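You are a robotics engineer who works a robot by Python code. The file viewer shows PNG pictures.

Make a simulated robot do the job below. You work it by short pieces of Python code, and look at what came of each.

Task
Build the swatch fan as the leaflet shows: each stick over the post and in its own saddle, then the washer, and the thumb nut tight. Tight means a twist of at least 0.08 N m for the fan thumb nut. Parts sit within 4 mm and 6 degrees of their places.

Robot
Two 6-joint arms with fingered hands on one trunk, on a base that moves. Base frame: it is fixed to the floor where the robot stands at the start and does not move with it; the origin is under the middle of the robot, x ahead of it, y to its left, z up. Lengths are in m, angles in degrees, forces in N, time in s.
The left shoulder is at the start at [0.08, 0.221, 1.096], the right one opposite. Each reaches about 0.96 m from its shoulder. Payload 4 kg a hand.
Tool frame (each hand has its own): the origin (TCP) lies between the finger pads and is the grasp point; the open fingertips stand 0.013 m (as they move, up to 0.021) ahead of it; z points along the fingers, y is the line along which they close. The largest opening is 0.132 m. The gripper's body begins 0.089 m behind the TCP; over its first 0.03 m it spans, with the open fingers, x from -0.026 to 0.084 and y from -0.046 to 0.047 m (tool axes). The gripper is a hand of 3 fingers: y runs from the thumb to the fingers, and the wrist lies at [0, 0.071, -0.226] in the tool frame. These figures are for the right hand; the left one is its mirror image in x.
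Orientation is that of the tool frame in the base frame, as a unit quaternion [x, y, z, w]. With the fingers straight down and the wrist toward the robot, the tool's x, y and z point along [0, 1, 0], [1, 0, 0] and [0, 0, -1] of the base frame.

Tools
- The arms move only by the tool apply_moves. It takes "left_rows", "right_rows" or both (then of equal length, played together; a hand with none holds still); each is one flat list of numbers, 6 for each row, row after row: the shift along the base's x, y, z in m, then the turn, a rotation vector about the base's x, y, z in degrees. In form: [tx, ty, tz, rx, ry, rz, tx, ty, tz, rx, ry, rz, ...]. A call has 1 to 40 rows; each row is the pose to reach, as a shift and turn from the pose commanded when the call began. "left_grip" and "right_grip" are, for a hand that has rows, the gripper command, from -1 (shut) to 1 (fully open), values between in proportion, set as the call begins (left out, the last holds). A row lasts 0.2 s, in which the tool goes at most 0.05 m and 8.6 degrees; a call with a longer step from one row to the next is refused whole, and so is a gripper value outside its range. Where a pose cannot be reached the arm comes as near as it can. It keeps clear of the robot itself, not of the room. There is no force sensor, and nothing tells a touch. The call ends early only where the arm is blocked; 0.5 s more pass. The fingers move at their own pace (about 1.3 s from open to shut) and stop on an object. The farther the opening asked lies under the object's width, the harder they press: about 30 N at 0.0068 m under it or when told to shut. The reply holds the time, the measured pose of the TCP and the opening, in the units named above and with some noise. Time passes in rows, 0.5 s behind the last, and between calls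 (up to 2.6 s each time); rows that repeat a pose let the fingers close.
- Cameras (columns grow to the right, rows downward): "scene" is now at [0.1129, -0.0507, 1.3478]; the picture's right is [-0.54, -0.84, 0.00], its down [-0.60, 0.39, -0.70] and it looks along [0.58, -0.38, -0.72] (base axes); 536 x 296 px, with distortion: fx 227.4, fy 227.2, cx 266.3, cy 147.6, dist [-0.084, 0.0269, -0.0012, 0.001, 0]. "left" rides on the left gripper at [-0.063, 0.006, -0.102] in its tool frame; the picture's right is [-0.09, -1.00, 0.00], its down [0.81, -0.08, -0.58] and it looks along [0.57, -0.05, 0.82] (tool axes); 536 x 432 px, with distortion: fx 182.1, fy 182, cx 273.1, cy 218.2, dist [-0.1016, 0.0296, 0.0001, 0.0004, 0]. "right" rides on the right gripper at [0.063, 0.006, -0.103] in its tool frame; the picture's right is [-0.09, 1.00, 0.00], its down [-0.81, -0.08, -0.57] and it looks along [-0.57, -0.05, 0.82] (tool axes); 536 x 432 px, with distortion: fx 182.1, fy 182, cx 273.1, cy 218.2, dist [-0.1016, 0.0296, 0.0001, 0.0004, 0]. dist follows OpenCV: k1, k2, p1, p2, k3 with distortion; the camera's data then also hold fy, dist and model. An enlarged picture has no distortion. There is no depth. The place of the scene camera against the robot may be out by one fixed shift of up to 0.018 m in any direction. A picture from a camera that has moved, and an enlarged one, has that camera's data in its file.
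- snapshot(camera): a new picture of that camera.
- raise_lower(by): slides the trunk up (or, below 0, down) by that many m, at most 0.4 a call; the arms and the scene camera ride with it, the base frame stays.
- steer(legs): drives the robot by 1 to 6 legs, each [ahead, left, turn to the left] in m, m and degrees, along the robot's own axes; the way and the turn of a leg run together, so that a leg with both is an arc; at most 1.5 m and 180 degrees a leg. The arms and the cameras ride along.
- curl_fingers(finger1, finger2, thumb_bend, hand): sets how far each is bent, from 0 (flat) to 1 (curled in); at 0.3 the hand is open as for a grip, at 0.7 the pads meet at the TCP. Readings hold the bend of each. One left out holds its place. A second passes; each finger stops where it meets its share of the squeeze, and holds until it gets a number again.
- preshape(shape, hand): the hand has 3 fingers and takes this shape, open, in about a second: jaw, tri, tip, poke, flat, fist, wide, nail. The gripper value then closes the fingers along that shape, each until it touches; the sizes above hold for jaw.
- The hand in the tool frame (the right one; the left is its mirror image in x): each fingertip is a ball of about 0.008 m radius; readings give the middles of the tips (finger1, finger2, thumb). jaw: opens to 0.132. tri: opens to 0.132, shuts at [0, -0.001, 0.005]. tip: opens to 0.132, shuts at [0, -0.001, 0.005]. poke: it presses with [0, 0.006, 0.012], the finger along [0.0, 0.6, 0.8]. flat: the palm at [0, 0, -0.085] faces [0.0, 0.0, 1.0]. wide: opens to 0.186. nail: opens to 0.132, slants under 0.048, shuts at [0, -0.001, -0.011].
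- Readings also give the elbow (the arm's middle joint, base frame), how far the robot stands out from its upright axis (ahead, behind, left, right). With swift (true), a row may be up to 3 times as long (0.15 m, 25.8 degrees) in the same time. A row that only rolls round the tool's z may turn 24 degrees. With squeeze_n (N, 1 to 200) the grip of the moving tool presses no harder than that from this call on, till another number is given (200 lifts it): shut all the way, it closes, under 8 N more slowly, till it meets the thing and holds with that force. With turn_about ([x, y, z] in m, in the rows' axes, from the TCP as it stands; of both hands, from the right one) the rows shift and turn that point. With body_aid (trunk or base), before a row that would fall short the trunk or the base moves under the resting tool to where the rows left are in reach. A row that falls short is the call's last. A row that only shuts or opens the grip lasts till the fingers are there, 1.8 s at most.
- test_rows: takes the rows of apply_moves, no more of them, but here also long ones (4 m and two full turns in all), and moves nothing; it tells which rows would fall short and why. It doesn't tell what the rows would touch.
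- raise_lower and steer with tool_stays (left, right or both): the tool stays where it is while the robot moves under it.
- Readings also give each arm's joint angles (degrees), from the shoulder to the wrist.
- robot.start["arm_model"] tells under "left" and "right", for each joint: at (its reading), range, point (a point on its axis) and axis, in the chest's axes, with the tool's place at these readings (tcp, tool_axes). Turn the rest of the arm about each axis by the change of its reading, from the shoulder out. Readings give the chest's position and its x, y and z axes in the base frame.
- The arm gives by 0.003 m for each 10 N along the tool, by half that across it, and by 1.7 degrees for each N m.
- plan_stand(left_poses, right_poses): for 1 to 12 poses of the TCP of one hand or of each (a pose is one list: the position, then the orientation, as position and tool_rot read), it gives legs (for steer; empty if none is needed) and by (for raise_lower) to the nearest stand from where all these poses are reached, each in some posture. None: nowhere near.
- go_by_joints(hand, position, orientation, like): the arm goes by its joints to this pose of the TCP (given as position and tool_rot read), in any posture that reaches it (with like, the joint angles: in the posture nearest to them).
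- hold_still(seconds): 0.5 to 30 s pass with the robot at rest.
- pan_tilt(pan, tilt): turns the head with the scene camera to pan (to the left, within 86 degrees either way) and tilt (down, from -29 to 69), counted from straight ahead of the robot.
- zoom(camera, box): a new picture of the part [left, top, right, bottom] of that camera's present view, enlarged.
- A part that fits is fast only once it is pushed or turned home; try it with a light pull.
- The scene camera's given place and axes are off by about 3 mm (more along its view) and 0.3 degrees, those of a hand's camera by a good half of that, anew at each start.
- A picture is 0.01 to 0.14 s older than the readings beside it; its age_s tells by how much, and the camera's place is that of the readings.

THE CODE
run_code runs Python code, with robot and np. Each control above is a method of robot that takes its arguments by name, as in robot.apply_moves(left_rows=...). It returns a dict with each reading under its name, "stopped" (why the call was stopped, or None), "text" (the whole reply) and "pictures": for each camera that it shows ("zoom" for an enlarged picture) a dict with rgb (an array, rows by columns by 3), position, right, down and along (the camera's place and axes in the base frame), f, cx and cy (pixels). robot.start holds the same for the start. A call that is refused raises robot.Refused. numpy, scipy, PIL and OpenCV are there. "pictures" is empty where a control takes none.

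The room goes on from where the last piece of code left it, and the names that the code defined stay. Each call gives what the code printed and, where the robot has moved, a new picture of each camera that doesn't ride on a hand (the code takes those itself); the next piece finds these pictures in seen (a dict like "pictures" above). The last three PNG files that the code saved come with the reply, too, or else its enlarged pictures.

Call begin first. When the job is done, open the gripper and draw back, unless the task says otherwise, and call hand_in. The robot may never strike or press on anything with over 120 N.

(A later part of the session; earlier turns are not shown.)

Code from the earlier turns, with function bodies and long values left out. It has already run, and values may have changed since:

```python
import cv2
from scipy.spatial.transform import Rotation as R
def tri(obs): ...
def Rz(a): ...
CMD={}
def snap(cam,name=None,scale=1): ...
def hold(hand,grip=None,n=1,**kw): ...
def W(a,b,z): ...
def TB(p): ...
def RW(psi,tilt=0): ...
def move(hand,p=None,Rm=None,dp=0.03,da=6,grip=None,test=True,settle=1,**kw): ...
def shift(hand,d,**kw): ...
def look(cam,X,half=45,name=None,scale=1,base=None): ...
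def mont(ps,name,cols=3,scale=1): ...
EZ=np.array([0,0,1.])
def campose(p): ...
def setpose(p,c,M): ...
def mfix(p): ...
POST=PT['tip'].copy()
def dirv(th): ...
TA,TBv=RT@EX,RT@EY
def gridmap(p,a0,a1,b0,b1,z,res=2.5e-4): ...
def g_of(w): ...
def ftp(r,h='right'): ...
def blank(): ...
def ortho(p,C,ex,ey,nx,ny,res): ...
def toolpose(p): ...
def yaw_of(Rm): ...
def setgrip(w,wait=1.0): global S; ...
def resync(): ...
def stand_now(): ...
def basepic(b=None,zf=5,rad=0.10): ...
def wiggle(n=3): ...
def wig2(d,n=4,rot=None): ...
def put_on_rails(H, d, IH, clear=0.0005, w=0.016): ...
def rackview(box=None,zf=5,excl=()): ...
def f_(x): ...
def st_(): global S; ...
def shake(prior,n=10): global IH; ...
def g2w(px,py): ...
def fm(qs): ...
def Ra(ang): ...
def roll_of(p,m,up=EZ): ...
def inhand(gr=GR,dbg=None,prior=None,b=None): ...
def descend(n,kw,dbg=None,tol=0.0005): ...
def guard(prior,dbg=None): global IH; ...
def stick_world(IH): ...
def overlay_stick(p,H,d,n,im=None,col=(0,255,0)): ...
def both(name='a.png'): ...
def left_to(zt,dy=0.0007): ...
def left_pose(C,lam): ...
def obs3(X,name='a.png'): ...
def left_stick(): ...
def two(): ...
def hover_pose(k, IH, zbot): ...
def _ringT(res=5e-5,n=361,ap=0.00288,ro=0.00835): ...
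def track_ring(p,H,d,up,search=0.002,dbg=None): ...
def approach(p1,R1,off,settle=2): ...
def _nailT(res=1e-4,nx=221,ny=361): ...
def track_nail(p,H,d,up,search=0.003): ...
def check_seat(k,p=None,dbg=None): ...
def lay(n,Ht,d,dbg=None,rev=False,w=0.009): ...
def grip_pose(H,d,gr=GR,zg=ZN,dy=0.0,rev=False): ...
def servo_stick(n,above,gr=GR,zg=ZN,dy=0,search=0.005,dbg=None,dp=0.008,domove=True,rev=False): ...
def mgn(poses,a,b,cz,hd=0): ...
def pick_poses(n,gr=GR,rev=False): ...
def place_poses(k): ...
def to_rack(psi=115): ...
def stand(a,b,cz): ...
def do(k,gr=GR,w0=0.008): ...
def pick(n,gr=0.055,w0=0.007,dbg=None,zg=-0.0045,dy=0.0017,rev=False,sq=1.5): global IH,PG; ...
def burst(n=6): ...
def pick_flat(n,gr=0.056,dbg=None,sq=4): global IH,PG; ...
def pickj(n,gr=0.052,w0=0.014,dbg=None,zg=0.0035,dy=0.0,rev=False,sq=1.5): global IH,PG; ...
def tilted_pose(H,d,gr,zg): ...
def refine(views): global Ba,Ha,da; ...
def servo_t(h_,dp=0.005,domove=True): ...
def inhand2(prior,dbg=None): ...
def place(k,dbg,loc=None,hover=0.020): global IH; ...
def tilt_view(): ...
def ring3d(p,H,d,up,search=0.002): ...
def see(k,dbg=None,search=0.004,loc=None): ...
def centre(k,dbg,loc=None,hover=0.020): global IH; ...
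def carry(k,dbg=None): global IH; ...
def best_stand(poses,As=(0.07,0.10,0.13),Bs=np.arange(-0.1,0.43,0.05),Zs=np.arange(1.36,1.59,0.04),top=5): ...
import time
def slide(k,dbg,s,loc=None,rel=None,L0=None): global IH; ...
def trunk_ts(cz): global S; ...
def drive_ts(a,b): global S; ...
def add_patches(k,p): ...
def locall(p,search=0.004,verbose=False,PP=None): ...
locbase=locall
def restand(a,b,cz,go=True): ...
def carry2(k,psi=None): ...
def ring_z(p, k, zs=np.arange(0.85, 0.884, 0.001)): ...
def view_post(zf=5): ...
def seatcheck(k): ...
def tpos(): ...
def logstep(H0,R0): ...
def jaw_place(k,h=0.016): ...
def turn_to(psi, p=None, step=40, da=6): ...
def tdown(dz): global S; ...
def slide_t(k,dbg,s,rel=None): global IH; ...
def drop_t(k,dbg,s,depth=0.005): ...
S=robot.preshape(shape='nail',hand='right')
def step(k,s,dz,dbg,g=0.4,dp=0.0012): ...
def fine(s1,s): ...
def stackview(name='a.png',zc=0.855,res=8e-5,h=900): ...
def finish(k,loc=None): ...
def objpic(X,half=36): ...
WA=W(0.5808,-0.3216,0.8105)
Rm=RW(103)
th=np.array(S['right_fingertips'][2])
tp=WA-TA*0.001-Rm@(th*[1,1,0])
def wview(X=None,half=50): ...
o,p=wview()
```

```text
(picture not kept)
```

```python
p0,R0=CMD['right']; R1=Rz(-10)@R0; thp=p0+R0@(th*[1,1,0])
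move('right',thp-TA*0.0105-R1@(th*[1,1,0]),R1,dp=0.0015,da=1.5,settle=2); print('cmd %.4f meas %.4f'%(CMD['right'][0][2],S['right_position'][2]),ftp(S))
shift('right',[0,0,0.02],dp=0.005)
move('right',W(0.60,-0.32,0.85),RW(90),grip=g_of(0.05),settle=3)
def find_disc(p,C,rad,search=0.006,hole=0.0029,res=1e-4,up=EZ,ex=None,dbg=None,wh=1.0):
    ex=-TBv if ex is None else ex; ey=np.cross(up,ex); r=int(rad/res)+8; s_=int(search/res); n=2*(r+s_)+1
    o=ortho(p,C,ex,ey,n,n,res); f=cv2.GaussianBlur(np.sqrt(o.astype(np.float32))*12,(0,0),1.3)
    G=np.tanh(np.sqrt((np.gradient(f,axis=0)**2+np.gradient(f,axis=1)**2).sum(2))/5).astype(np.float32)
    yy,xx=np.mgrid[-r:r+1,-r:r+1]; rr=np.hypot(xx,yy)*res
    T1=np.exp(-((rr-rad)/2e-4)**2); T2=np.exp(-((rr-hole)/2e-4)**2); T=(T1/T1.sum()+wh*T2/T2.sum()).astype(np.float32)
    m=cv2.matchTemplate(G,T,cv2.TM_CCORR); j,i=np.unravel_index(m.argmax(),m.shape)
    X=C+ex*(i-s_)*res-ey*(j-s_)*res
    if dbg is not None:
        o=np.clip(o*1.5,0,255).astype(np.uint8); cv2.circle(o,(i+r,j+r),int(rad/res),(0,255,0),1); cv2.circle(o,(i+r,j+r),int(hole/res),(0,255,0),1); dbg.append(o)
    return X,float(m.max())
dbg=[]; WA=W(0.566,-0.321,0.8098); p=objpic(WA,40); WA,sc=find_disc(p,WA,0.0096,dbg=dbg); print(TB(WA),sc)
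mont(dbg+[p],'a.png',2); blank()
```

```text
cmd 0.8236 meas 0.8235 w 35.2 gap 36.7 [[12.2, 26.1, 5.2], [-11.5, 25.8, 5.2], [-0.1, -27.0, 4.0]][0.59, 0.6, 0.59]
[ 0.5674 -0.3214  0.8098] 1.7975621223449707
at 2329 s; pictures: scene, a.png, n.png
```

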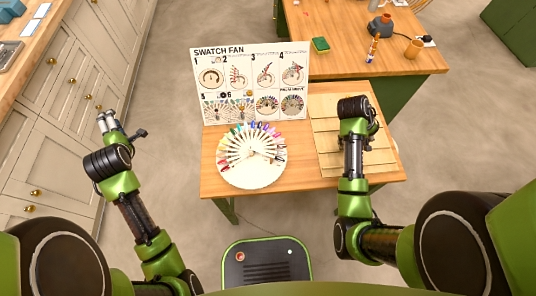

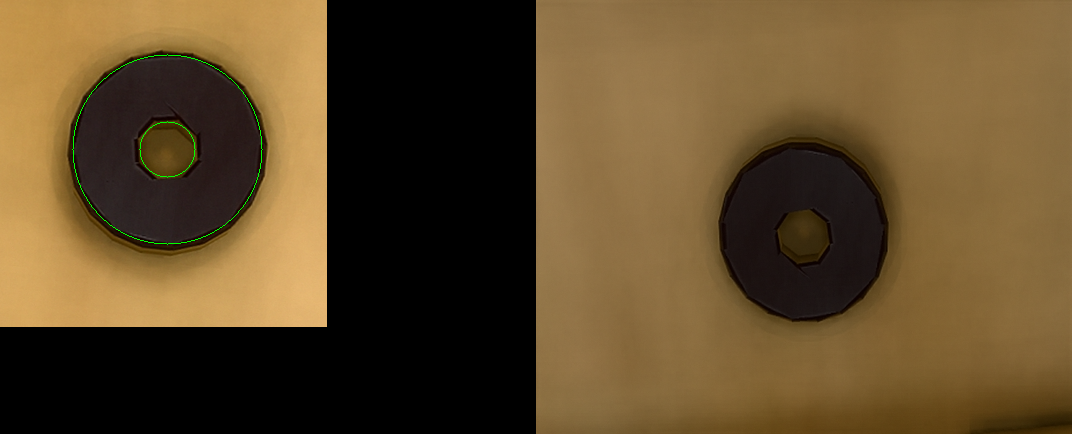

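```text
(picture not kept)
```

```python
move('right',W(0.567,-0.32,0.865),RW(90))
S=robot.preshape(shape='nail',hand='right')
hold('right',g_of(0.036),n=4,squeeze_n=8); setgrip(0.036,0.8); print(ftp(S)); setgrip(0.028,1.2); print(ftp(S))
ft=np.array(S['right_fingertips']); mid=((ft[0]+ft[1])/2+ft[2])/2; print(mid)
Rm=RW(90); move('right',WA-Rm@(mid*[1,1,0])+EZ*0.016,Rm,dp=0.008,settle=3)
dbg=[]; p=objpic(WA,70); WA,sc=find_disc(p,WA,0.0098,dbg=dbg); tp,tR=toolpose(p); print(TB(WA),sc,(tR.T@(WA-tp)*1e3).round(2))
mont(dbg+[p],'a.png',2); blank()
```

```text
w 36.5 gap 36.6 [[12.2, 25.9, -11.1], [-12.3, 25.5, -10.5], [-0.2, -27.2, -11.9]][0.64, 0.64, 0.48]
w 27.6 gap 28.7 [[11.9, 21.8, -10.0], [-11.8, 22.0, -11.0], [-0.3, -23.1, -11.9]][0.66, 0.67, 0.48]
[-0.0001 -0.0006 -0.0112]
[ 0.5666 -0.3219  0.8098] 1.797655701637268 [-0.92 -2.52 13.95]
at 2340 s; pictures: scene, a.png, n.png
```

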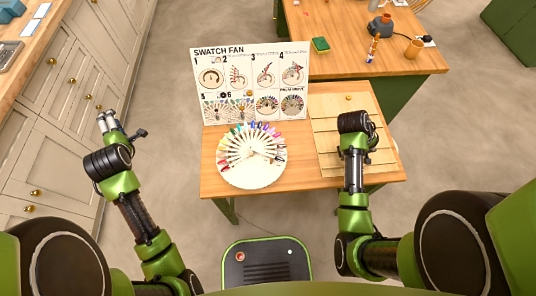

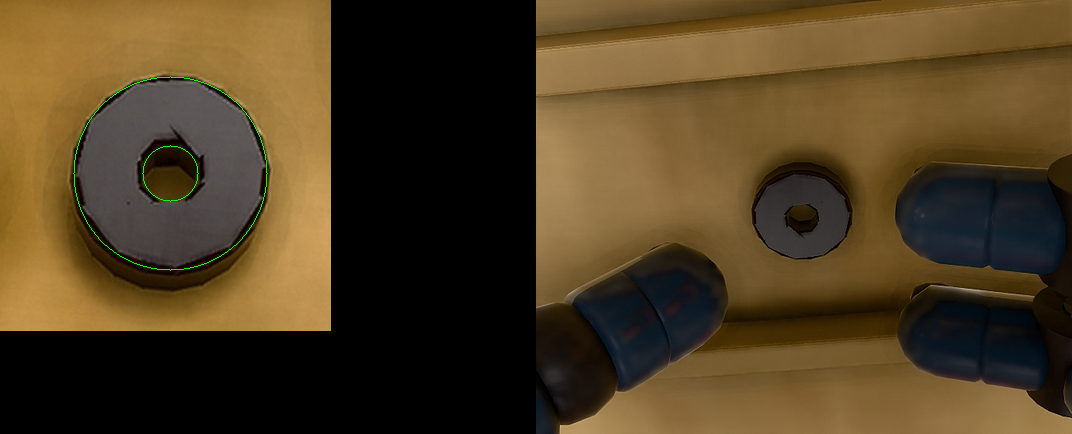

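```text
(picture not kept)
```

```python
def wservo(z,dp=0.003):
    global WA
    p=objpic(WA,45); WA,sc=find_disc(p,WA,0.0098,search=0.004); tp,tR=toolpose(p); e=WA-tp-tR@np.array([0,-0.001,z])
    print('  sc %.2f in tool'%sc,(tR.T@(WA-tp)*1e3).round(2),'read z %.4f'%S['right_position'][2]); move('right',CMD['right'][0]+e,dp=dp,settle=2)
wservo(0.003); wservo(-0.003,0.002); wservo(-0.0052,0.0015); print(ftp(S))
dbg=[]; p=objpic(WA,60); X,sc=find_disc(p,WA,0.0098,search=0.004,dbg=dbg); tp,tR=toolpose(p); print((tR.T@(X-tp)*1e3).round(2),S['right_position'][2],CMD['right'][0][2])
r=hold('right',-1,n=12,squeeze_n=5); print(ftp(r)); p1=objpic(WA,60)
r=shift('right',[0,0,0.008],dp=0.004,settle=2); print(ftp(r)); p2=objpic(WA+EZ*0.008,60)
mont([p,p1,p2],'a.png',2); blank()
```

```text
sc 1.80 in tool [-0.92 -2.42 13.95] read z 0.8245
  sc 1.78 in tool [ 0.38 -0.68  4.77] read z 0.8145
  sc 1.80 in tool [-0.46 -1.1  -3.36] read z 0.8074
w 27.6 gap 28.7 [[11.9, 21.8, -10.0], [-11.8, 22.0, -11.0], [-0.3, -23.1, -11.9]][0.66, 0.67, 0.48]
[-0.64 -1.26 -4.87] 0.8049 0.8052497123989275
w 9.4 gap 7.3 [[12.3, 13.2, -11.5], [-11.8, 12.3, -10.6], [0.3, -10.9, -13.2]][0.72, 0.72, 0.55]
w 9.2 gap 6.4 [[12.2, 11.4, -11.0], [-11.8, 12.3, -10.6], [0.3, -10.9, -13.2]][0.73, 0.72, 0.55]
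at 2348 s; pictures: scene, a.png, n.png
```

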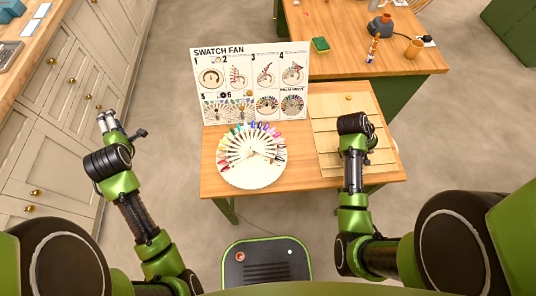

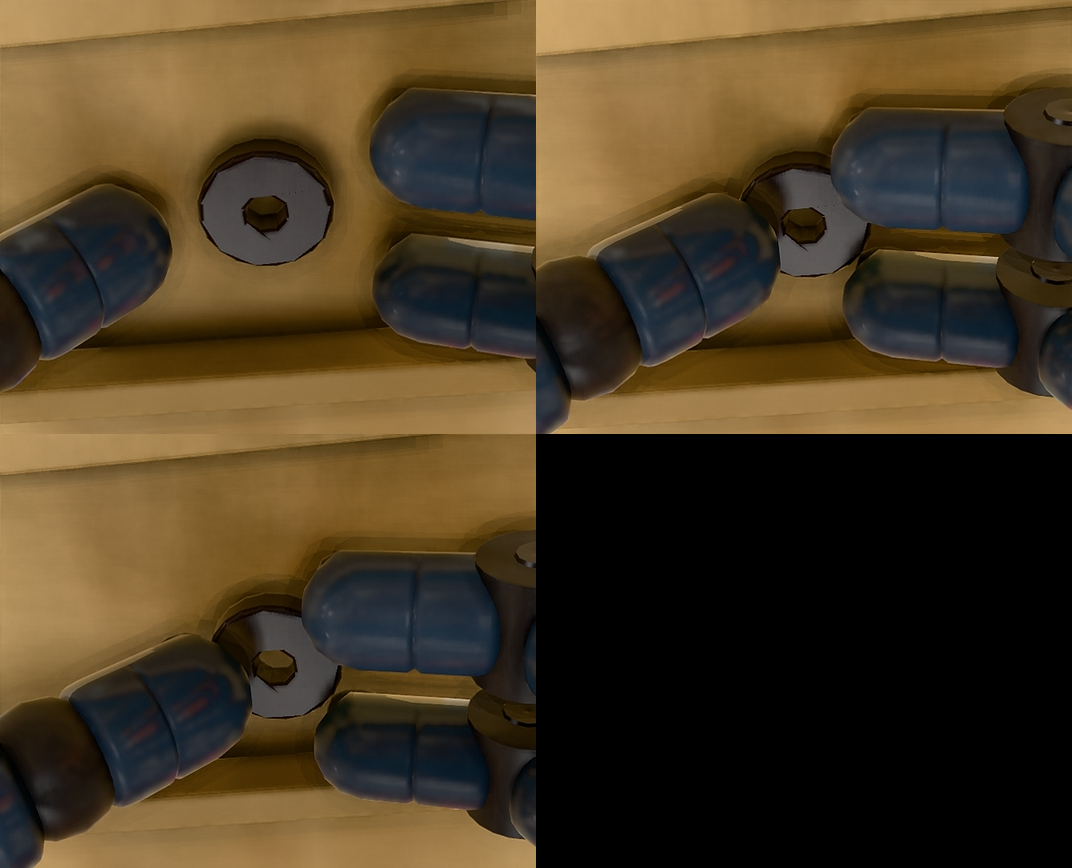

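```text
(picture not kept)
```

```python
def tortho(p,C,n=301,res=1e-4):
    tp,tR=toolpose(p); return ortho(p,tp+tR@C,tR[:,1]*-1,-tR[:,0],n,n,res)
WH=np.array([0.0,0.002,-0.005])
ims=[]
for q in(p,p1,p2):
    tp,tR=toolpose(q); dbg=[]; X,sc=find_disc(q,tp+tR@WH,0.0098,search=0.004,up=-tR[:,2],ex=-tR[:,1],res=6e-5,dbg=dbg); print((tR.T@(X-tp)*1e3).round(2),sc); ims+=dbg
mont(ims,'a.png',3); blank()
```

```text
[-0.48 -1.18 -5.  ] 1.7026480436325073
[-0.84 -0.4  -5.  ] 1.4232925176620483
[-0.72 -0.52 -5.  ] 1.4113950729370117
at 2348 s; pictures: a.png, n.png
```

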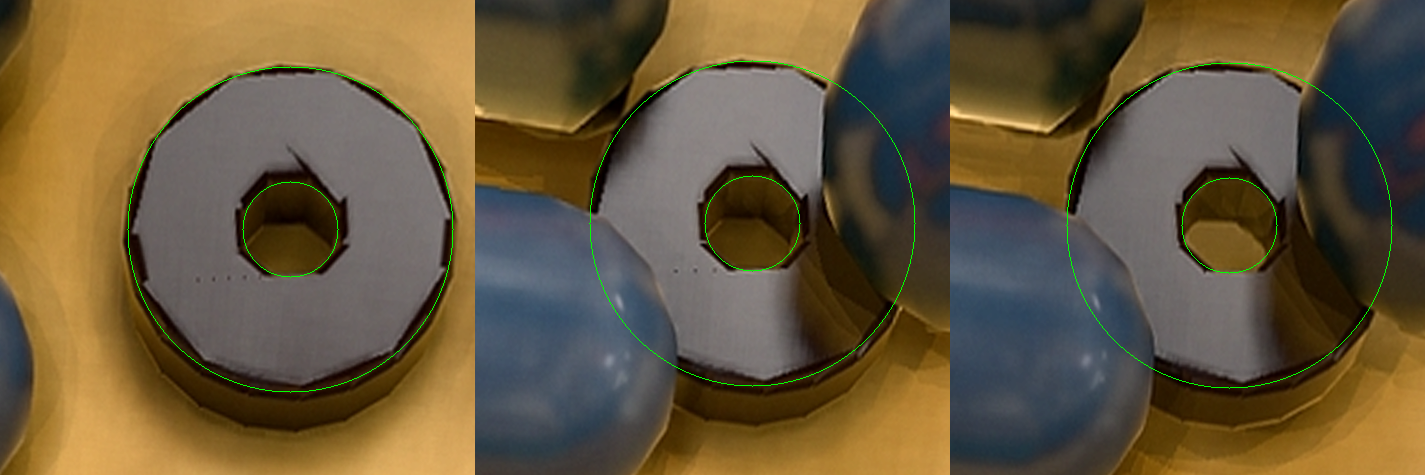

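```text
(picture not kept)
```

```python
WH=np.array([-0.00072,-0.00052,-0.005])
def wsee(dbg=None,search=0.004,H=None,rad=0.0098,thick=0.0042,hole=0.0029):
    H=WH if H is None else H
    b=snap('right'); p=basepic(b,rad=0.09); p2,n=locbase(p,search); assert p2 is not None,'no fix'
    tp,tR=toolpose(p2); z=setpose(look('right',tp+tR@H,36,base=mfix(b)),*campose(p2)); d2=[]
    X,sc=find_disc(z,tp+tR@H,rad,search=0.002,hole=hole,up=-tR[:,2],ex=-tR[:,1],res=6e-5,dbg=d2); h=tR.T@(X-tp)
    e=POST-X; e[2]=0; zb=X[2]-thick-POST[2]
    if dbg is not None:
        o=d2[0]; cp=p2['position']; nn=(o.shape[0]-1)/2; C=tp+tR@H; Pq=cp+(POST-cp)*((C-cp)@tR[:,2])/((POST-cp)@tR[:,2])
        cv2.drawMarker(o,(int(nn-(Pq-C)@tR[:,1]/6e-5),int(nn+(Pq-C)@tR[:,0]/6e-5)),(255,0,0),cv2.MARKER_CROSS,12); cv2.putText(o,'%.1f'%(zb*1e3),(5,20),0,0.7,(255,0,0),2); dbg.append(o)
    print('  n%d sh'%n,((h-H)*1e3).round(2)[:2],'sc %.2f e'%sc,(tR.T@e*1e3).round(2)[:2],'tip %.1f'%(zb*1e3),'tilt %.2f'%np.degrees(np.arccos(-tR[2,2])))
    return dict(e=e,zb=zb,sc=sc,shift=h-H,tR=tR,p=p2,X=X)
Rm=RW(155); hp=POST+EZ*(0.012+0.0042)-Rm@WH
print([round(mgn([(hp,Rm),(W(0.53,-0.07,0.90),RW(135))],*stand_now()[:2],z_),1) for z_ in(1.37,1.42,1.46)])
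shift('right',[0,0,0.025],dp=0.008); trunk_ts(1.43)
move('right',W(0.55,-0.19,0.89),RW(110),dp=0.025,da=5); move('right',W(0.53,-0.07,0.90),RW(135),dp=0.025,da=5); move('right',hp,Rm,dp=0.02,da=5,settle=2)
dbg=[]; s=wsee(dbg,0.006); print(ftp(S),S['right_joint angles'])
assert s['sc']>1.1
p1=CMD['right'][0]+s['e']+EZ*(0.002-s['zb'])
for i in range(6):
    approach(p1,Rm,EZ*0.006); s=wsee(dbg); assert s['sc']>1.0
    if np.linalg.norm(s['e'])<0.0004: break
    p1=p1+s['e']*(0.6 if i==0 else 0.45)+EZ*(0.002-s['zb'])*0.5
mont([dbg[0],dbg[-1]],'a.png',2); blank()
```

```text
[np.float64(11.0), np.float64(14.1), np.float64(17.0)]
  chest [0.1336, -0.0183, 1.4292] tcp [ 0.5676 -0.3206  0.838 ]
  n78 sh [-0.06 -0.12] sc 1.41 e [1.46 0.11] tip 10.6 tilt 0.63
w 9.0 gap 6.7 [[11.7, 12.2, -10.7], [-12.1, 11.9, -10.8], [0.3, -10.9, -13.2]][0.73, 0.72, 0.55] [-39.0, 8.3, 0.0, 97.7, -35.3, -87.1, -119.4]
  n78 sh [0.06 0.  ] sc 1.41 e [-1.72 -0.92] tip 3.2 tilt 0.45
  n72 sh [ 0.06 -0.  ] sc 1.43 e [-0.29  0.22] tip 1.7 tilt 0.59
at 2360 s; pictures: scene, a.png, n.png
```

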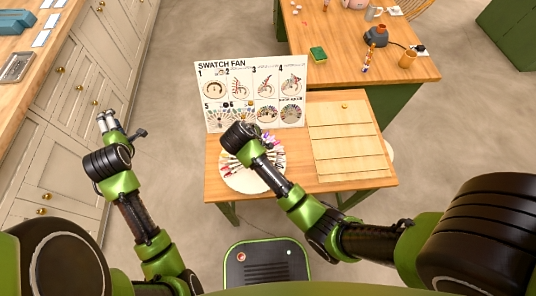

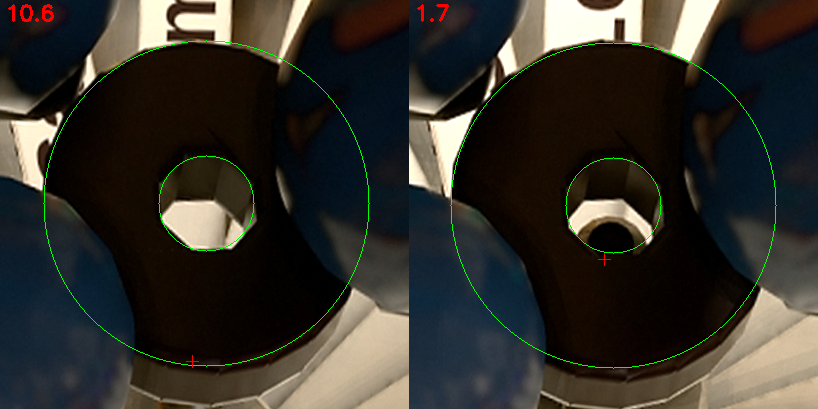

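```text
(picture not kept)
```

```python
dbg=[]
move('right',CMD['right'][0]-s['tR'][:,0]*0.0005-EZ*0.0035,dp=0.0012,settle=2); s1=wsee(dbg); print(ftp(S))
if s1['sc']>1.0 and np.abs(s1['shift']).max()<0.0008:
    move('right',CMD['right'][0]-EZ*0.0035,dp=0.0012,settle=2); s2=wsee(dbg); print(ftp(S))
mont(dbg,'a.png',2); blank()
```

```text
n71 sh [-1.98 -1.32] sc 0.79 e [1.91 1.  ] tip -1.5 tilt 0.67
w 0.2 gap -5.7 [[12.3, 4.3, -11.2], [-12.4, 4.4, -11.5], [0.4, -6.3, -13.0]][0.76, 0.76, 0.61]
at 2362 s; pictures: scene, a.png, n.png
```

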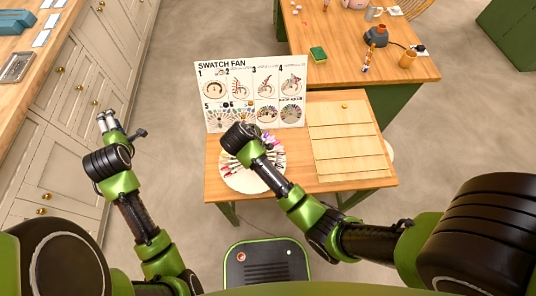

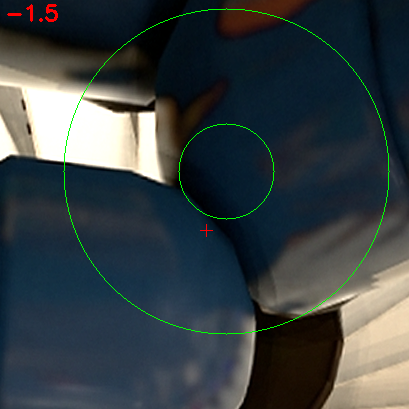

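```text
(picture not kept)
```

```python
setgrip(0.03,0.5); shift('right',[0,0,0.012],dp=0.004)
pv=np.r_[POST[:2],0.908]+dirv(235)*0.03
move('right',pv,RW(150),grip=g_of(0.046),settle=3)
o,z=stackview(zc=0.865,h=600); mont([o,z],'a.png',2); blank()
```

```text
n 89
elev 57.87169408255273
at 2366 s; pictures: scene, a.png, n.png
```

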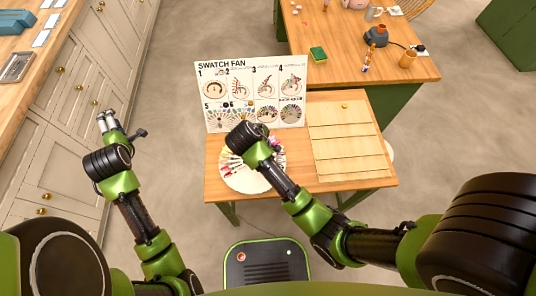

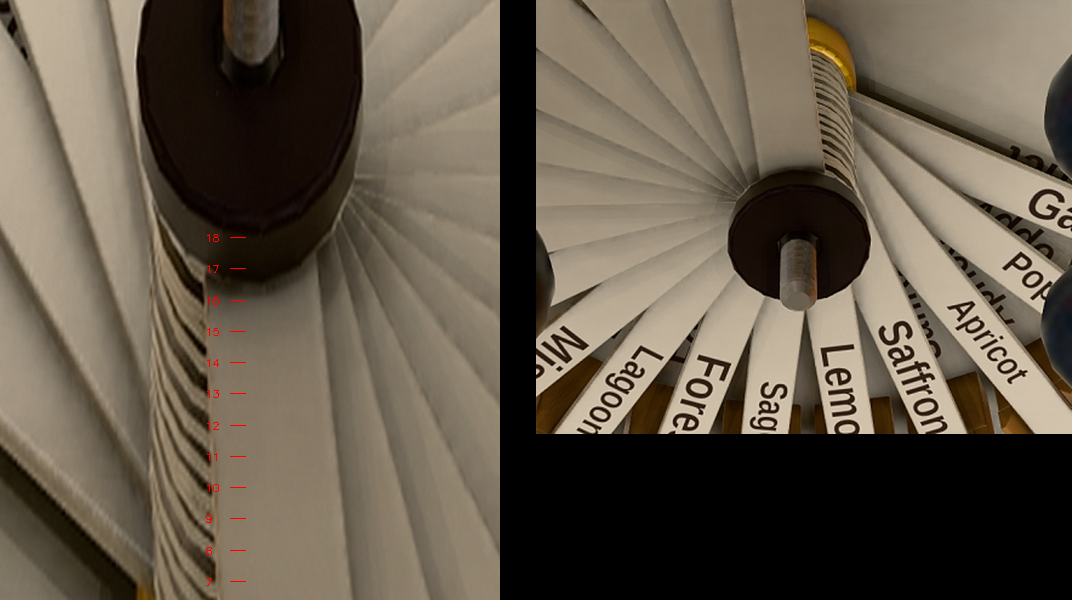

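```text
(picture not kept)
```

```python
print(S['left_position'],TB(S['left_position']),TB(S['left_elbow']),S['stands out'])
for ps_ in(90,120,140,155):
    print(ps_,[(b_,z_,round(float(mgn([(W(0.853,-0.384,0.822),RW(ps_)),(W(0.853,-0.384,0.86),RW(ps_))],0.127,b_,z_)))) for b_ in(0.03,-0.07) for z_ in(1.31,1.35,1.39,1.43)])
```

```text
[0.7755, 0.1988, 1.0978] [0.6527 0.4635 1.0978] [0.1688 0.235  1.0554] [0.552, 0.29, 0.454, 0.32]
90 [(0.03, 1.31, 8), (0.03, 1.35, -99), (0.03, 1.39, -99), (0.03, 1.43, -99), (-0.07, 1.31, 12), (-0.07, 1.35, 5), (-0.07, 1.39, -99), (-0.07, 1.43, -99)]
120 [(0.03, 1.31, 18), (0.03, 1.35, 13), (0.03, 1.39, 5), (0.03, 1.43, -99), (-0.07, 1.31, 20), (-0.07, 1.35, 17), (-0.07, 1.39, 11), (-0.07, 1.43, -99)]
140 [(0.03, 1.31, 20), (0.03, 1.35, 17), (0.03, 1.39, 11), (0.03, 1.43, -99), (-0.07, 1.31, 24), (-0.07, 1.35, 20), (-0.07, 1.39, 16), (-0.07, 1.43, 9)]
155 [(0.03, 1.31, 2), (0.03, 1.35, 3), (0.03, 1.39, 4), (0.03, 1.43, 3), (-0.07, 1.31, 12), (-0.07, 1.35, 13), (-0.07, 1.39, 15), (-0.07, 1.43, 12)]
at 2366 s; pictures: none, as the robot has not moved
```

```python
move('right',W(0.55,-0.12,0.912),RW(135)); move('right',W(0.68,-0.32,0.88),RW(130))
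S=robot.preshape(shape='jaw',hand='right'); hold('right',g_of(0.07),n=2,squeeze_n=8)
trunk_ts(1.33); NP=[]; Rm=RW(130); NU=W(0.853,-0.384,0.817)
for dx in(0.035,-0.045):
    tp=NU-Rm[:,0]*dx; tp[2]=0.85; print(mgn([(tp,Rm)],*stand_now()[:2],1.33))
    move('right',tp,Rm,settle=3); NP.append(objpic(NU,40))
mont(NP,'a.png',2); blank()
```

```text
chest [0.1319, -0.0205, 1.3297] tcp [ 0.6781 -0.3217  0.8795]
14.494595739766527
24.404435474969258
at 2379 s; pictures: scene, a.png, n.png
```

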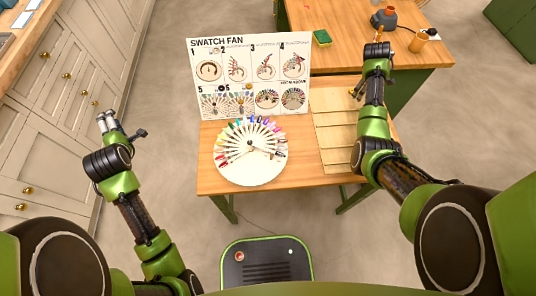

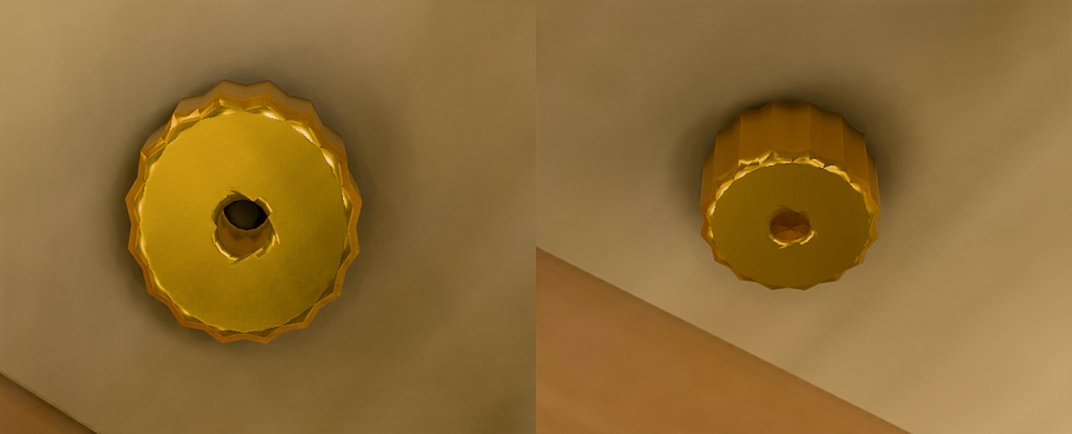

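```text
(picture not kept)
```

```python
X,e=tri([(NP[0],244,226),(NP[1],790-536,225)]); print(TB(X),e)
ims=[]
for p in NP:
    tp,tR=toolpose(p); o=ortho(p,X,-tR[:,1],-tR[:,0],601,701,8e-5); cv2.circle(o,(300,350),int(0.0135/8e-5),(0,255,0),1); cv2.circle(o,(300,350),int(0.0025/8e-5),(0,255,0),1)
    ims.append(np.clip(o.astype(float)*1.3,0,255)); print(tR.T@(X-p['position']))
mont(ims,'a.png',2); blank()
```

```text
[ 0.8541 -0.386   0.8194] [0.00034336790293763446, 0.0003433679029373957]
[-0.0274 -0.0062  0.1319]
[-0.106  -0.0081  0.1328]
at 2379 s; pictures: a.png, n.png
```

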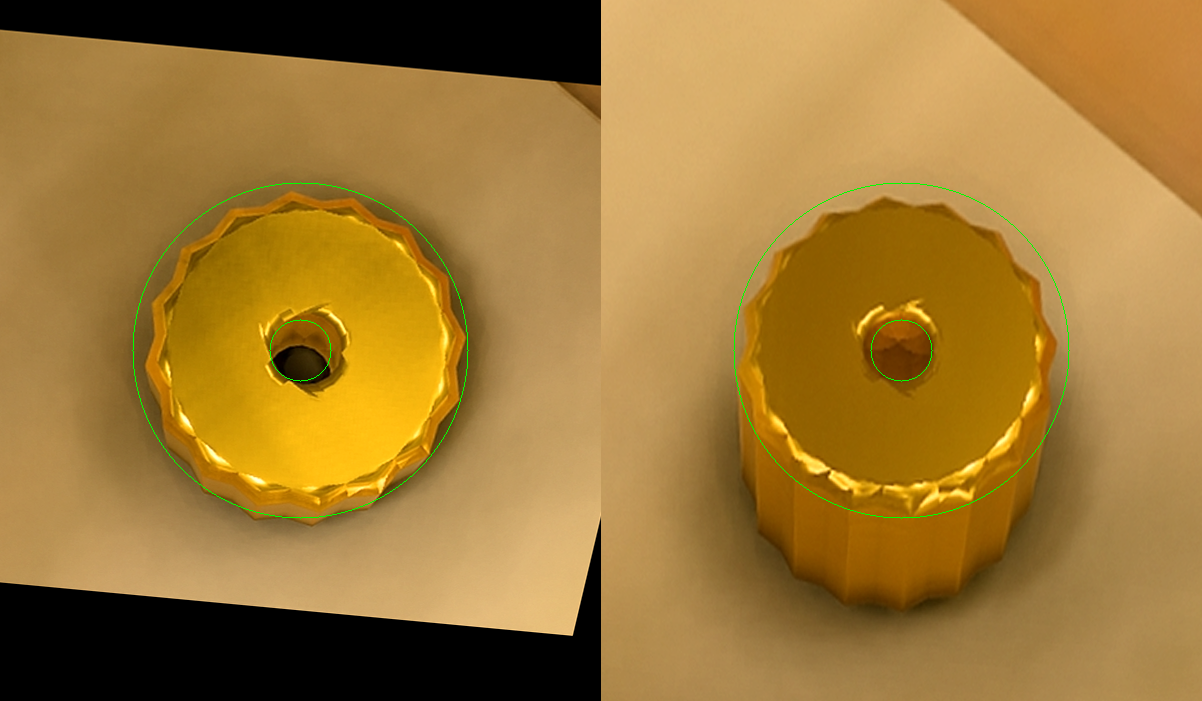

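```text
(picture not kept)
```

```python
NU=W(0.8541,-0.386,0.8195); Rm=RW(130)
def find_nut(p,C,search=0.004,dbg=None,res=8e-5):
    tp,tR=toolpose(p); return find_disc(p,C,0.0112,search=search,hole=0.0029,res=res,up=-tR[:,2],ex=-tR[:,1],dbg=dbg,wh=0.5)
def nservo(z,dp=0.003,dbg=None,go=True):
    global NU
    p=objpic(NU,50); X,sc=find_nut(p,NU,dbg=dbg); NU=np.r_[X[:2],NU[2]]; tp,tR=toolpose(p); e=NU-tp-tR@np.array([0,0.002,z])
    rv=R.from_matrix(Rm@tR.T).as_rotvec(); rv[2]=0
    print('  sc %.2f in tool'%sc,(tR.T@(NU-tp)*1e3).round(2),'read z %.4f tilt %.2f'%(S['right_position'][2],np.degrees(np.linalg.norm(rv))))
    if go: move('right',CMD['right'][0]+e,R.from_rotvec(rv*0.8).as_matrix()@CMD['right'][1],dp=dp,settle=2)
    return p
move('right',NU+EZ*0.035,Rm,grip=g_of(0.042),settle=2,squeeze_n=8); setgrip(0.034,1.2); print(ftp(S))
dbg=[]; nservo(0.02,0.008,dbg); nservo(0.008); nservo(0.0025,0.002); p=nservo(0.0025,dbg=dbg,go=False); print(ftp(S))
mont(dbg+[p],'a.png',3); blank()
```

```text
w 33.1 gap 34.0 [[11.9, 24.9, 4.8], [-11.6, 24.4, 4.6], [0.2, -25.6, 3.5]][0.6, 0.6, 0.6]
  sc 1.22 in tool [ 0.29  0.57 33.86] read z 0.8531 tilt 0.33
  sc 1.18 in tool [ 0.51  3.01 18.54] read z 0.8399 tilt 0.13
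  sc 1.16 in tool [ 0.35  1.48 10.01] read z 0.8295 tilt 0.30
  sc 1.17 in tool [-0.14  1.56  1.01] read z 0.8219 tilt 0.11
w 33.1 gap 34.0 [[11.9, 24.9, 4.8], [-11.6, 24.4, 4.6], [0.2, -25.6, 3.5]][0.6, 0.6, 0.6]
at 2387 s; pictures: scene, a.png, n.png
```

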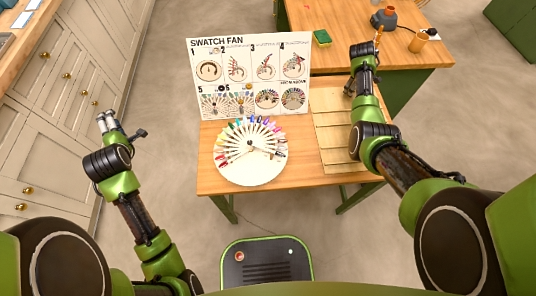

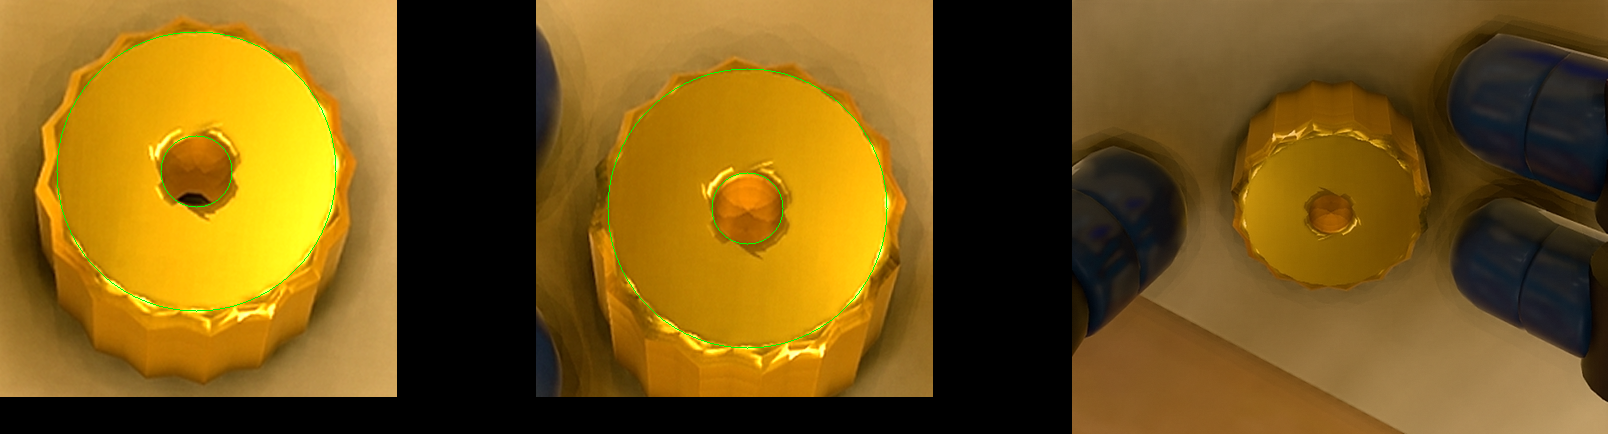

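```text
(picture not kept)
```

```python
r=hold('right',-1,n=16,squeeze_n=3); print(ftp(r))
NH=np.array([0,0.002,0.0017])
def nin(dbg=None):
    b=mfix(snap('right')); tp,tR=toolpose(b); p=mfix(look('right',tp+tR@(NH+[0,0,0.003]),44,base=b)); X,sc=find_nut(p,tp+tR@NH,0.003,dbg); h=tR.T@(X-tp); print('  nut in hand',(h*1e3).round(2),'sc %.2f'%sc,ftp(S)); return h,p
dbg=[]; h0,pa=nin(dbg)
r=shift('right',[0,0,0.008],dp=0.003,settle=2); h1,pb=nin(dbg)
S=robot.hold_still(seconds=6); h2,pc=nin(dbg)
mont([pa,pb,dbg[0],dbg[2]],'a.png',2); blank()
```

```text
w 16.6 gap 18.0 [[11.8, 17.9, 6.1], [-12.5, 18.2, 5.9], [0.4, -16.3, 4.5]][0.64, 0.64, 0.65]
  nut in hand [-0.48  2.24  1.7 ] sc 1.17 w 16.6 gap 18.0 [[11.8, 17.9, 6.1], [-12.5, 18.2, 5.9], [0.4, -16.3, 4.5]][0.64, 0.64, 0.65]
  nut in hand [-0.4   2.24  1.7 ] sc 1.14 w 16.6 gap 18.0 [[11.8, 17.9, 6.1], [-12.5, 18.2, 5.9], [0.4, -16.3, 4.5]][0.64, 0.64, 0.65]
  nut in hand [-0.4   2.24  1.7 ] sc 1.13 w 16.6 gap 18.0 [[11.8, 17.9, 6.1], [-12.5, 18.2, 5.9], [0.4, -16.3, 4.5]][0.64, 0.64, 0.65]
at 2398 s; pictures: scene, a.png, n.png
```

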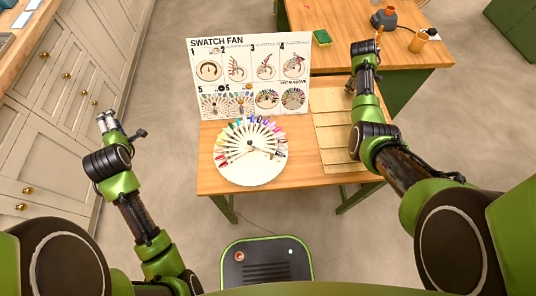

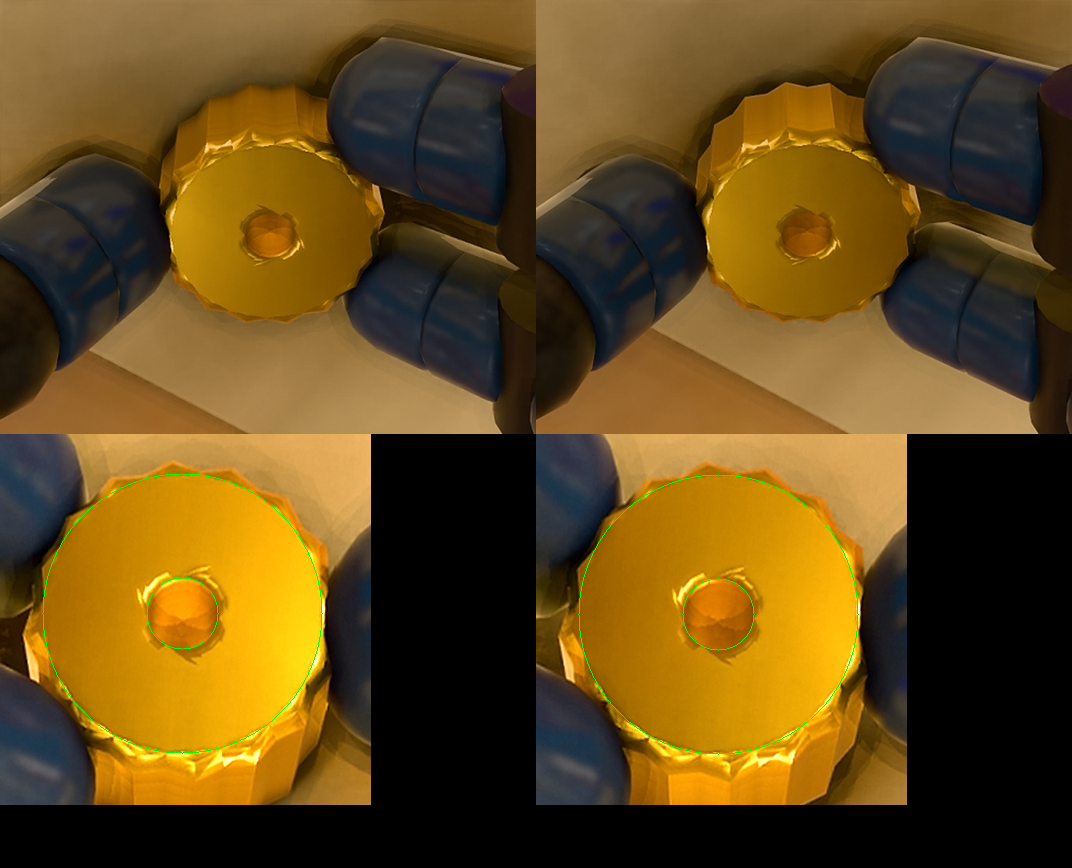

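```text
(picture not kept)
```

```python
NH=np.array([-0.0004,0.00224,0.0017]); t0=time.time()
def psirange(a,b,cz,z=0.897):
    out=''
    for ps_ in range(200,-141,-20):
        Rm=RW(ps_); m=mgn([(np.r_[POST[:2],z]-Rm@(NH*[1,1,0]),Rm)],a,b,cz); out+='%3d '%m if m>0 else '  . '
    return out
print('psi              ',''.join('%3d '%x for x in range(200,-141,-20)))
for st in((0.124,0.029,1.43),(0.124,0.029,1.5),(0.124,0.029,1.58),(0.124,0.15,1.5),(0.124,0.15,1.58),(0.124,0.28,1.5),(0.06,0.15,1.55),(0.124,-0.05,1.57)):
    print('%.2f %.2f %.2f   '%st,psirange(*st))
print(time.time()-t0)
```

```text
psi               200 180 160 140 120 100  80  60  40  20   0 -20 -40 -60 -80 -100 -120 -140 
0.12 0.03 1.43      5  22  24  20   8   .   .   .   .   .   .   .   .  10  22  24  22   2 
0.12 0.03 1.50      7  27  29  29  17   7   .   .   .   .   .   .   8  19  30  29  27   4 
0.12 0.03 1.58     11  29  27  24  21  17  13  10   7   8  10  14  17  21  24  27  29   6 
0.12 0.15 1.50      .  16  23  25  23  11   0   .   .   .   .   .   .   8  20  26  24  23 
0.12 0.15 1.58      .  20  31  31  29  22  13   5   1   .   0   4  10  19  28  31  31  29 
0.12 0.28 1.50     20   .  19  22  24  21   9   .   .   .   .   .   .   .   8  20  24  22 
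0.06 0.15 1.55      0  15  30  28  26  22  14   7   3   2   2   5  10  18  24  27  29  29 
0.12 -0.05 1.57     23  24  21  17  12   5   .   .   .   .   .   3  11  17  21  23  25   . 
6.953521966934204
at 2398 s; pictures: none, as the robot has not moved
```

```python
shift('right',[0,0,0.02],dp=0.008); move('right',W(0.62,-0.27,0.865),RW(130),dp=0.025); trunk_ts(1.582); nin()
Rm=RW(190); move('right',W(0.56,-0.15,0.912),RW(145),dp=0.025,da=5); move('right',W(0.53,-0.03,0.912),RW(170),dp=0.025,da=5)
hp=np.r_[POST[:2],POST[2]+0.008+0.014]-Rm@NH
move('right',hp-Rm[:,0]*0.016,Rm,dp=0.015,da=5,settle=3); h,p=nin(); print(S['right_joint angles'])
b=snap('right'); p=basepic(b,rad=0.09); p2,n=locbase(p,0.006); print(n,(np.array(p2['position'])-p['position'])*1e3)
z=setpose(look('right',POST,36,base=mfix(b)),*campose(p2)); tp,tR=toolpose(p2)
o=ortho(z,POST,-tR[:,1],-tR[:,0],401,401,3e-5); cv2.drawMarker(o,(200,200),(255,0,0),cv2.MARKER_CROSS,12); cv2.circle(o,(200,200),50,(0,255,0),1)
mont([o,z],'a.png',2); blank()
```

```text
chest [0.1332, -0.02, 1.5819] tcp [ 0.621  -0.267   0.8628]
  nut in hand [-0.48  2.32  1.7 ] sc 1.12 w 16.7 gap 18.0 [[11.8, 17.9, 6.1], [-12.5, 18.2, 5.9], [0.4, -16.3, 4.5]][0.64, 0.64, 0.65]
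  nut in hand [-0.32  2.24  1.7 ] sc 1.21 w 16.7 gap 18.0 [[11.8, 17.9, 6.1], [-12.5, 18.2, 5.9], [0.4, -16.3, 4.5]][0.64, 0.64, 0.65]
[-36.9, 5.6, 0.0, 77.8, -23.2, -48.7, -142.3]
102 [0.405  0.1557 0.3314]
at 2412 s; pictures: scene, a.png, n.png
```

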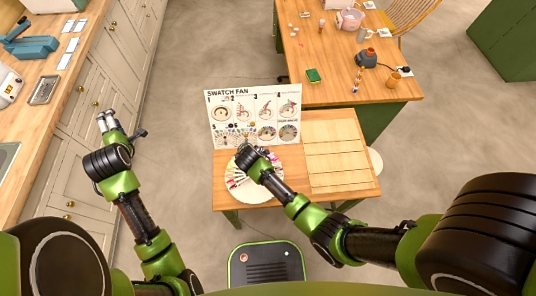

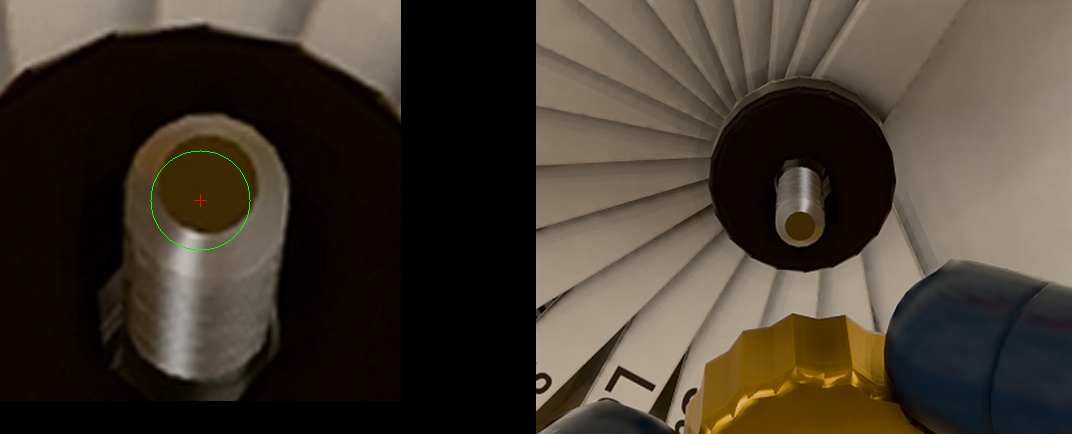

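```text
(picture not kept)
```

```python
PT=POST+EZ*0.001-tR[:,0]*0.00014-tR[:,1]*0.00027
def nsee(dbg=None,search=0.004,ns=0.003):
    b=snap('right'); p=basepic(b,rad=0.09); p2,n=locbase(p,search); assert p2 is not None,'no fix'
    tp,tR=toolpose(p2); z=setpose(look('right',tp+tR@(NH+[0,0,0.003]),44,base=mfix(b)),*campose(p2)); d2=[]
    X,sc=find_nut(z,tp+tR@NH,ns,d2); h=tR.T@(X-tp); e=PT-X; e[2]=0; zb=X[2]-0.014-PT[2]
    if dbg is not None: dbg.append(z['rgb'])
    print('  n%d sh'%n,((h-NH)*1e3).round(2)[:2],'sc %.2f e'%sc,(tR.T@e*1e3).round(2)[:2],'tip %.1f tcp %.4f psi %.1f tilt %.2f'%(zb*1e3,tp[2],yaw_of(tR),np.degrees(np.arccos(-tR[2,2]))),'w %.1f'%(S['right_gripper_width']*1e3))
    return dict(e=e,zb=zb,sc=sc,shift=h-NH,tR=tR,tp=tp,p=p2,X=X,z=z)
Rm=RW(192); hp=PT+EZ*(0.007+0.014)-Rm@NH; move('right',hp,Rm,dp=0.008,settle=2)
dbg=[]; s=nsee(dbg); p1=CMD['right'][0]+s['e']+EZ*(0.002-s['zb'])
rv=R.from_matrix(Rm@s['tR'].T).as_rotvec(); rv[2]=0; R1=R.from_rotvec(rv*0.8).as_matrix()@Rm
for i in range(7):
    approach(p1,R1,EZ*0.006); s=nsee(dbg); assert s['sc']>0.9
    if np.linalg.norm(s['e'])<0.00035: break
    p1=p1+s['e']*(0.6 if i==0 else 0.45)+EZ*(0.002-s['zb'])*0.5
mont([dbg[0],dbg[-1]],'a.png',2); blank()
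```

```text
n107 sh [0.08 0.  ] sc 1.23 e [1.28 0.44] tip 7.7 tcp 0.9084 psi -168.0 tilt 0.12 w 16.7
  n106 sh [0.08 0.  ] sc 1.23 e [ 0.3  -0.07] tip 1.6 tcp 0.9023 psi -168.1 tilt 0.16 w 16.7
at 2414 s; pictures: scene, a.png, n.png
```

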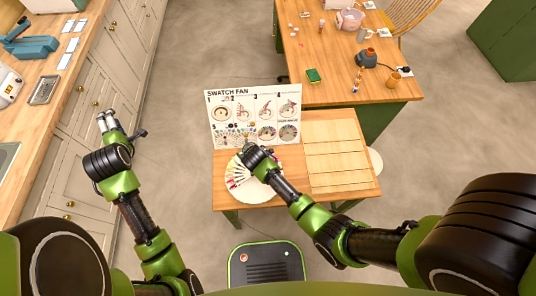

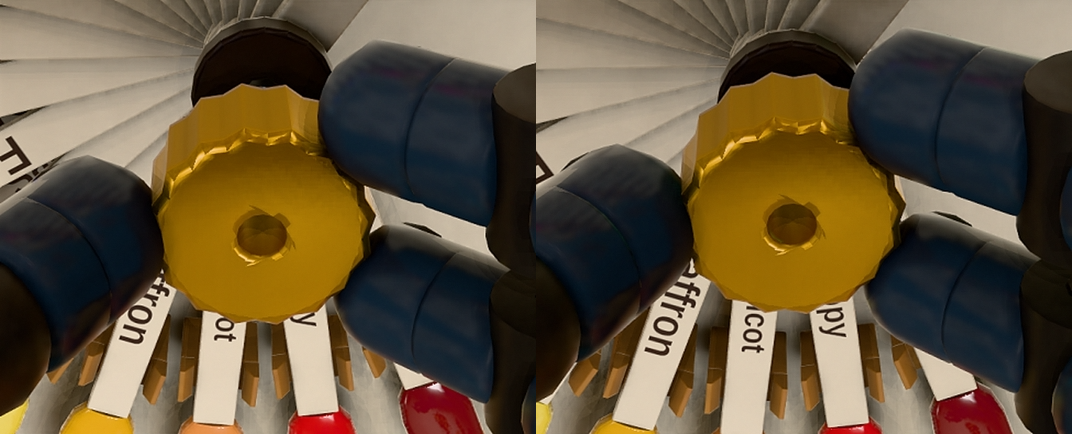

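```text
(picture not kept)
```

```python
dbg=[]
for i in range(4):
    move('right',CMD['right'][0]+s['e']*0.3-EZ*0.0013,dp=0.0013,settle=2); s=nsee(dbg); print('     ',ftp(S))
    if np.abs(s['shift']).max()>0.00045 or s['sc']<0.9: break
mont(dbg[-2:],'a.png',2); blank()
```

```text
n106 sh [0.08 0.  ] sc 1.23 e [-0.17 -0.32] tip 0.2 tcp 0.9009 psi -168.1 tilt 0.09 w 16.7
      w 16.7 gap 18.0 [[11.8, 17.9, 6.1], [-12.5, 18.2, 5.9], [0.4, -16.3, 4.5]][0.64, 0.64, 0.65]
  n108 sh [2.96 0.24] sc 0.94 e [-3.08 -0.3 ] tip -1.1 tcp 0.8996 psi -168.1 tilt 0.14 w 16.0
      w 16.0 gap 14.4 [[12.2, 14.6, 5.5], [-12.0, 17.1, 5.5], [0.8, -14.9, 2.5]][0.66, 0.65, 0.66]
at 2416 s; pictures: scene, a.png, n.png
```

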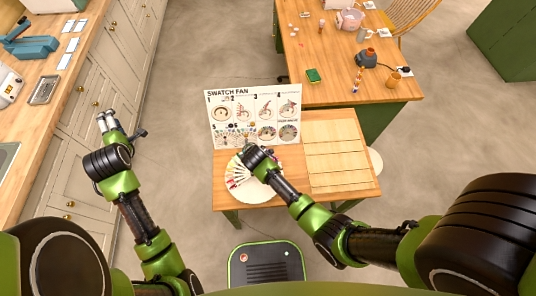

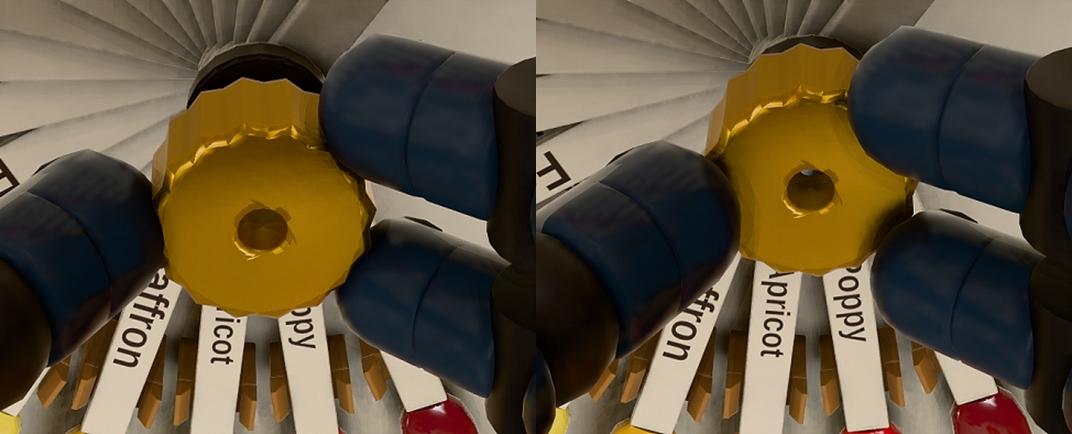

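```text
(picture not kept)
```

```python
setgrip(0.036,1.0); print(ftp(S))
def nut_state(dbg=None,z0=0.891,res=6e-5):
    b=snap('right'); p=basepic(b,rad=0.09); p2,n=locbase(p,0.004); assert p2 is not None,'no fix'
    C=np.r_[PT[:2],z0]; z=setpose(look('right',C-EZ*0.004,44,base=mfix(b)),*campose(p2)); cp=np.array(p2['position']); tp,tR=toolpose(p2)
    for it in range(2):
        X,sc=find_nut(z,C,0.003 if it==0 else 0.001,dbg if it else None,res)
        v=(X-cp); t=((PT-cp)[:2]@v[:2])/(v[:2]@v[:2]); Y=cp+v*t; C=np.r_[PT[:2],Y[2]]
    if dbg is not None: dbg.append(z['rgb'])
    print('  n%d nut top %.4f off-axis %.2f sc %.2f tcp %.4f'%(n,Y[2],np.linalg.norm((Y-PT)[:2])*1e3,sc,tp[2]),'axis in tool',(tR.T@(Y-tp)*1e3).round(2),'base shift',((cp-p['position'])*1e3).round(1))
    return dict(top=Y[2],z=z,p=p2,tp=tp,tR=tR,C=Y,sc=sc)
dbg=[]; ns=nut_state(dbg); mont(dbg,'a.png',2); blank()
```

```text
w 36.7 gap 36.8 [[11.9, 26.2, 4.7], [-12.7, 26.5, 4.6], [0.2, -26.7, 4.2]][0.59, 0.59, 0.59]
  n94 nut top 0.8911 off-axis 0.06 sc 1.18 tcp 0.8994 axis in tool [-0.42  2.34  8.3 ] base shift [1.5 1.9 0.3]
at 2419 s; pictures: scene, a.png, n.png
```

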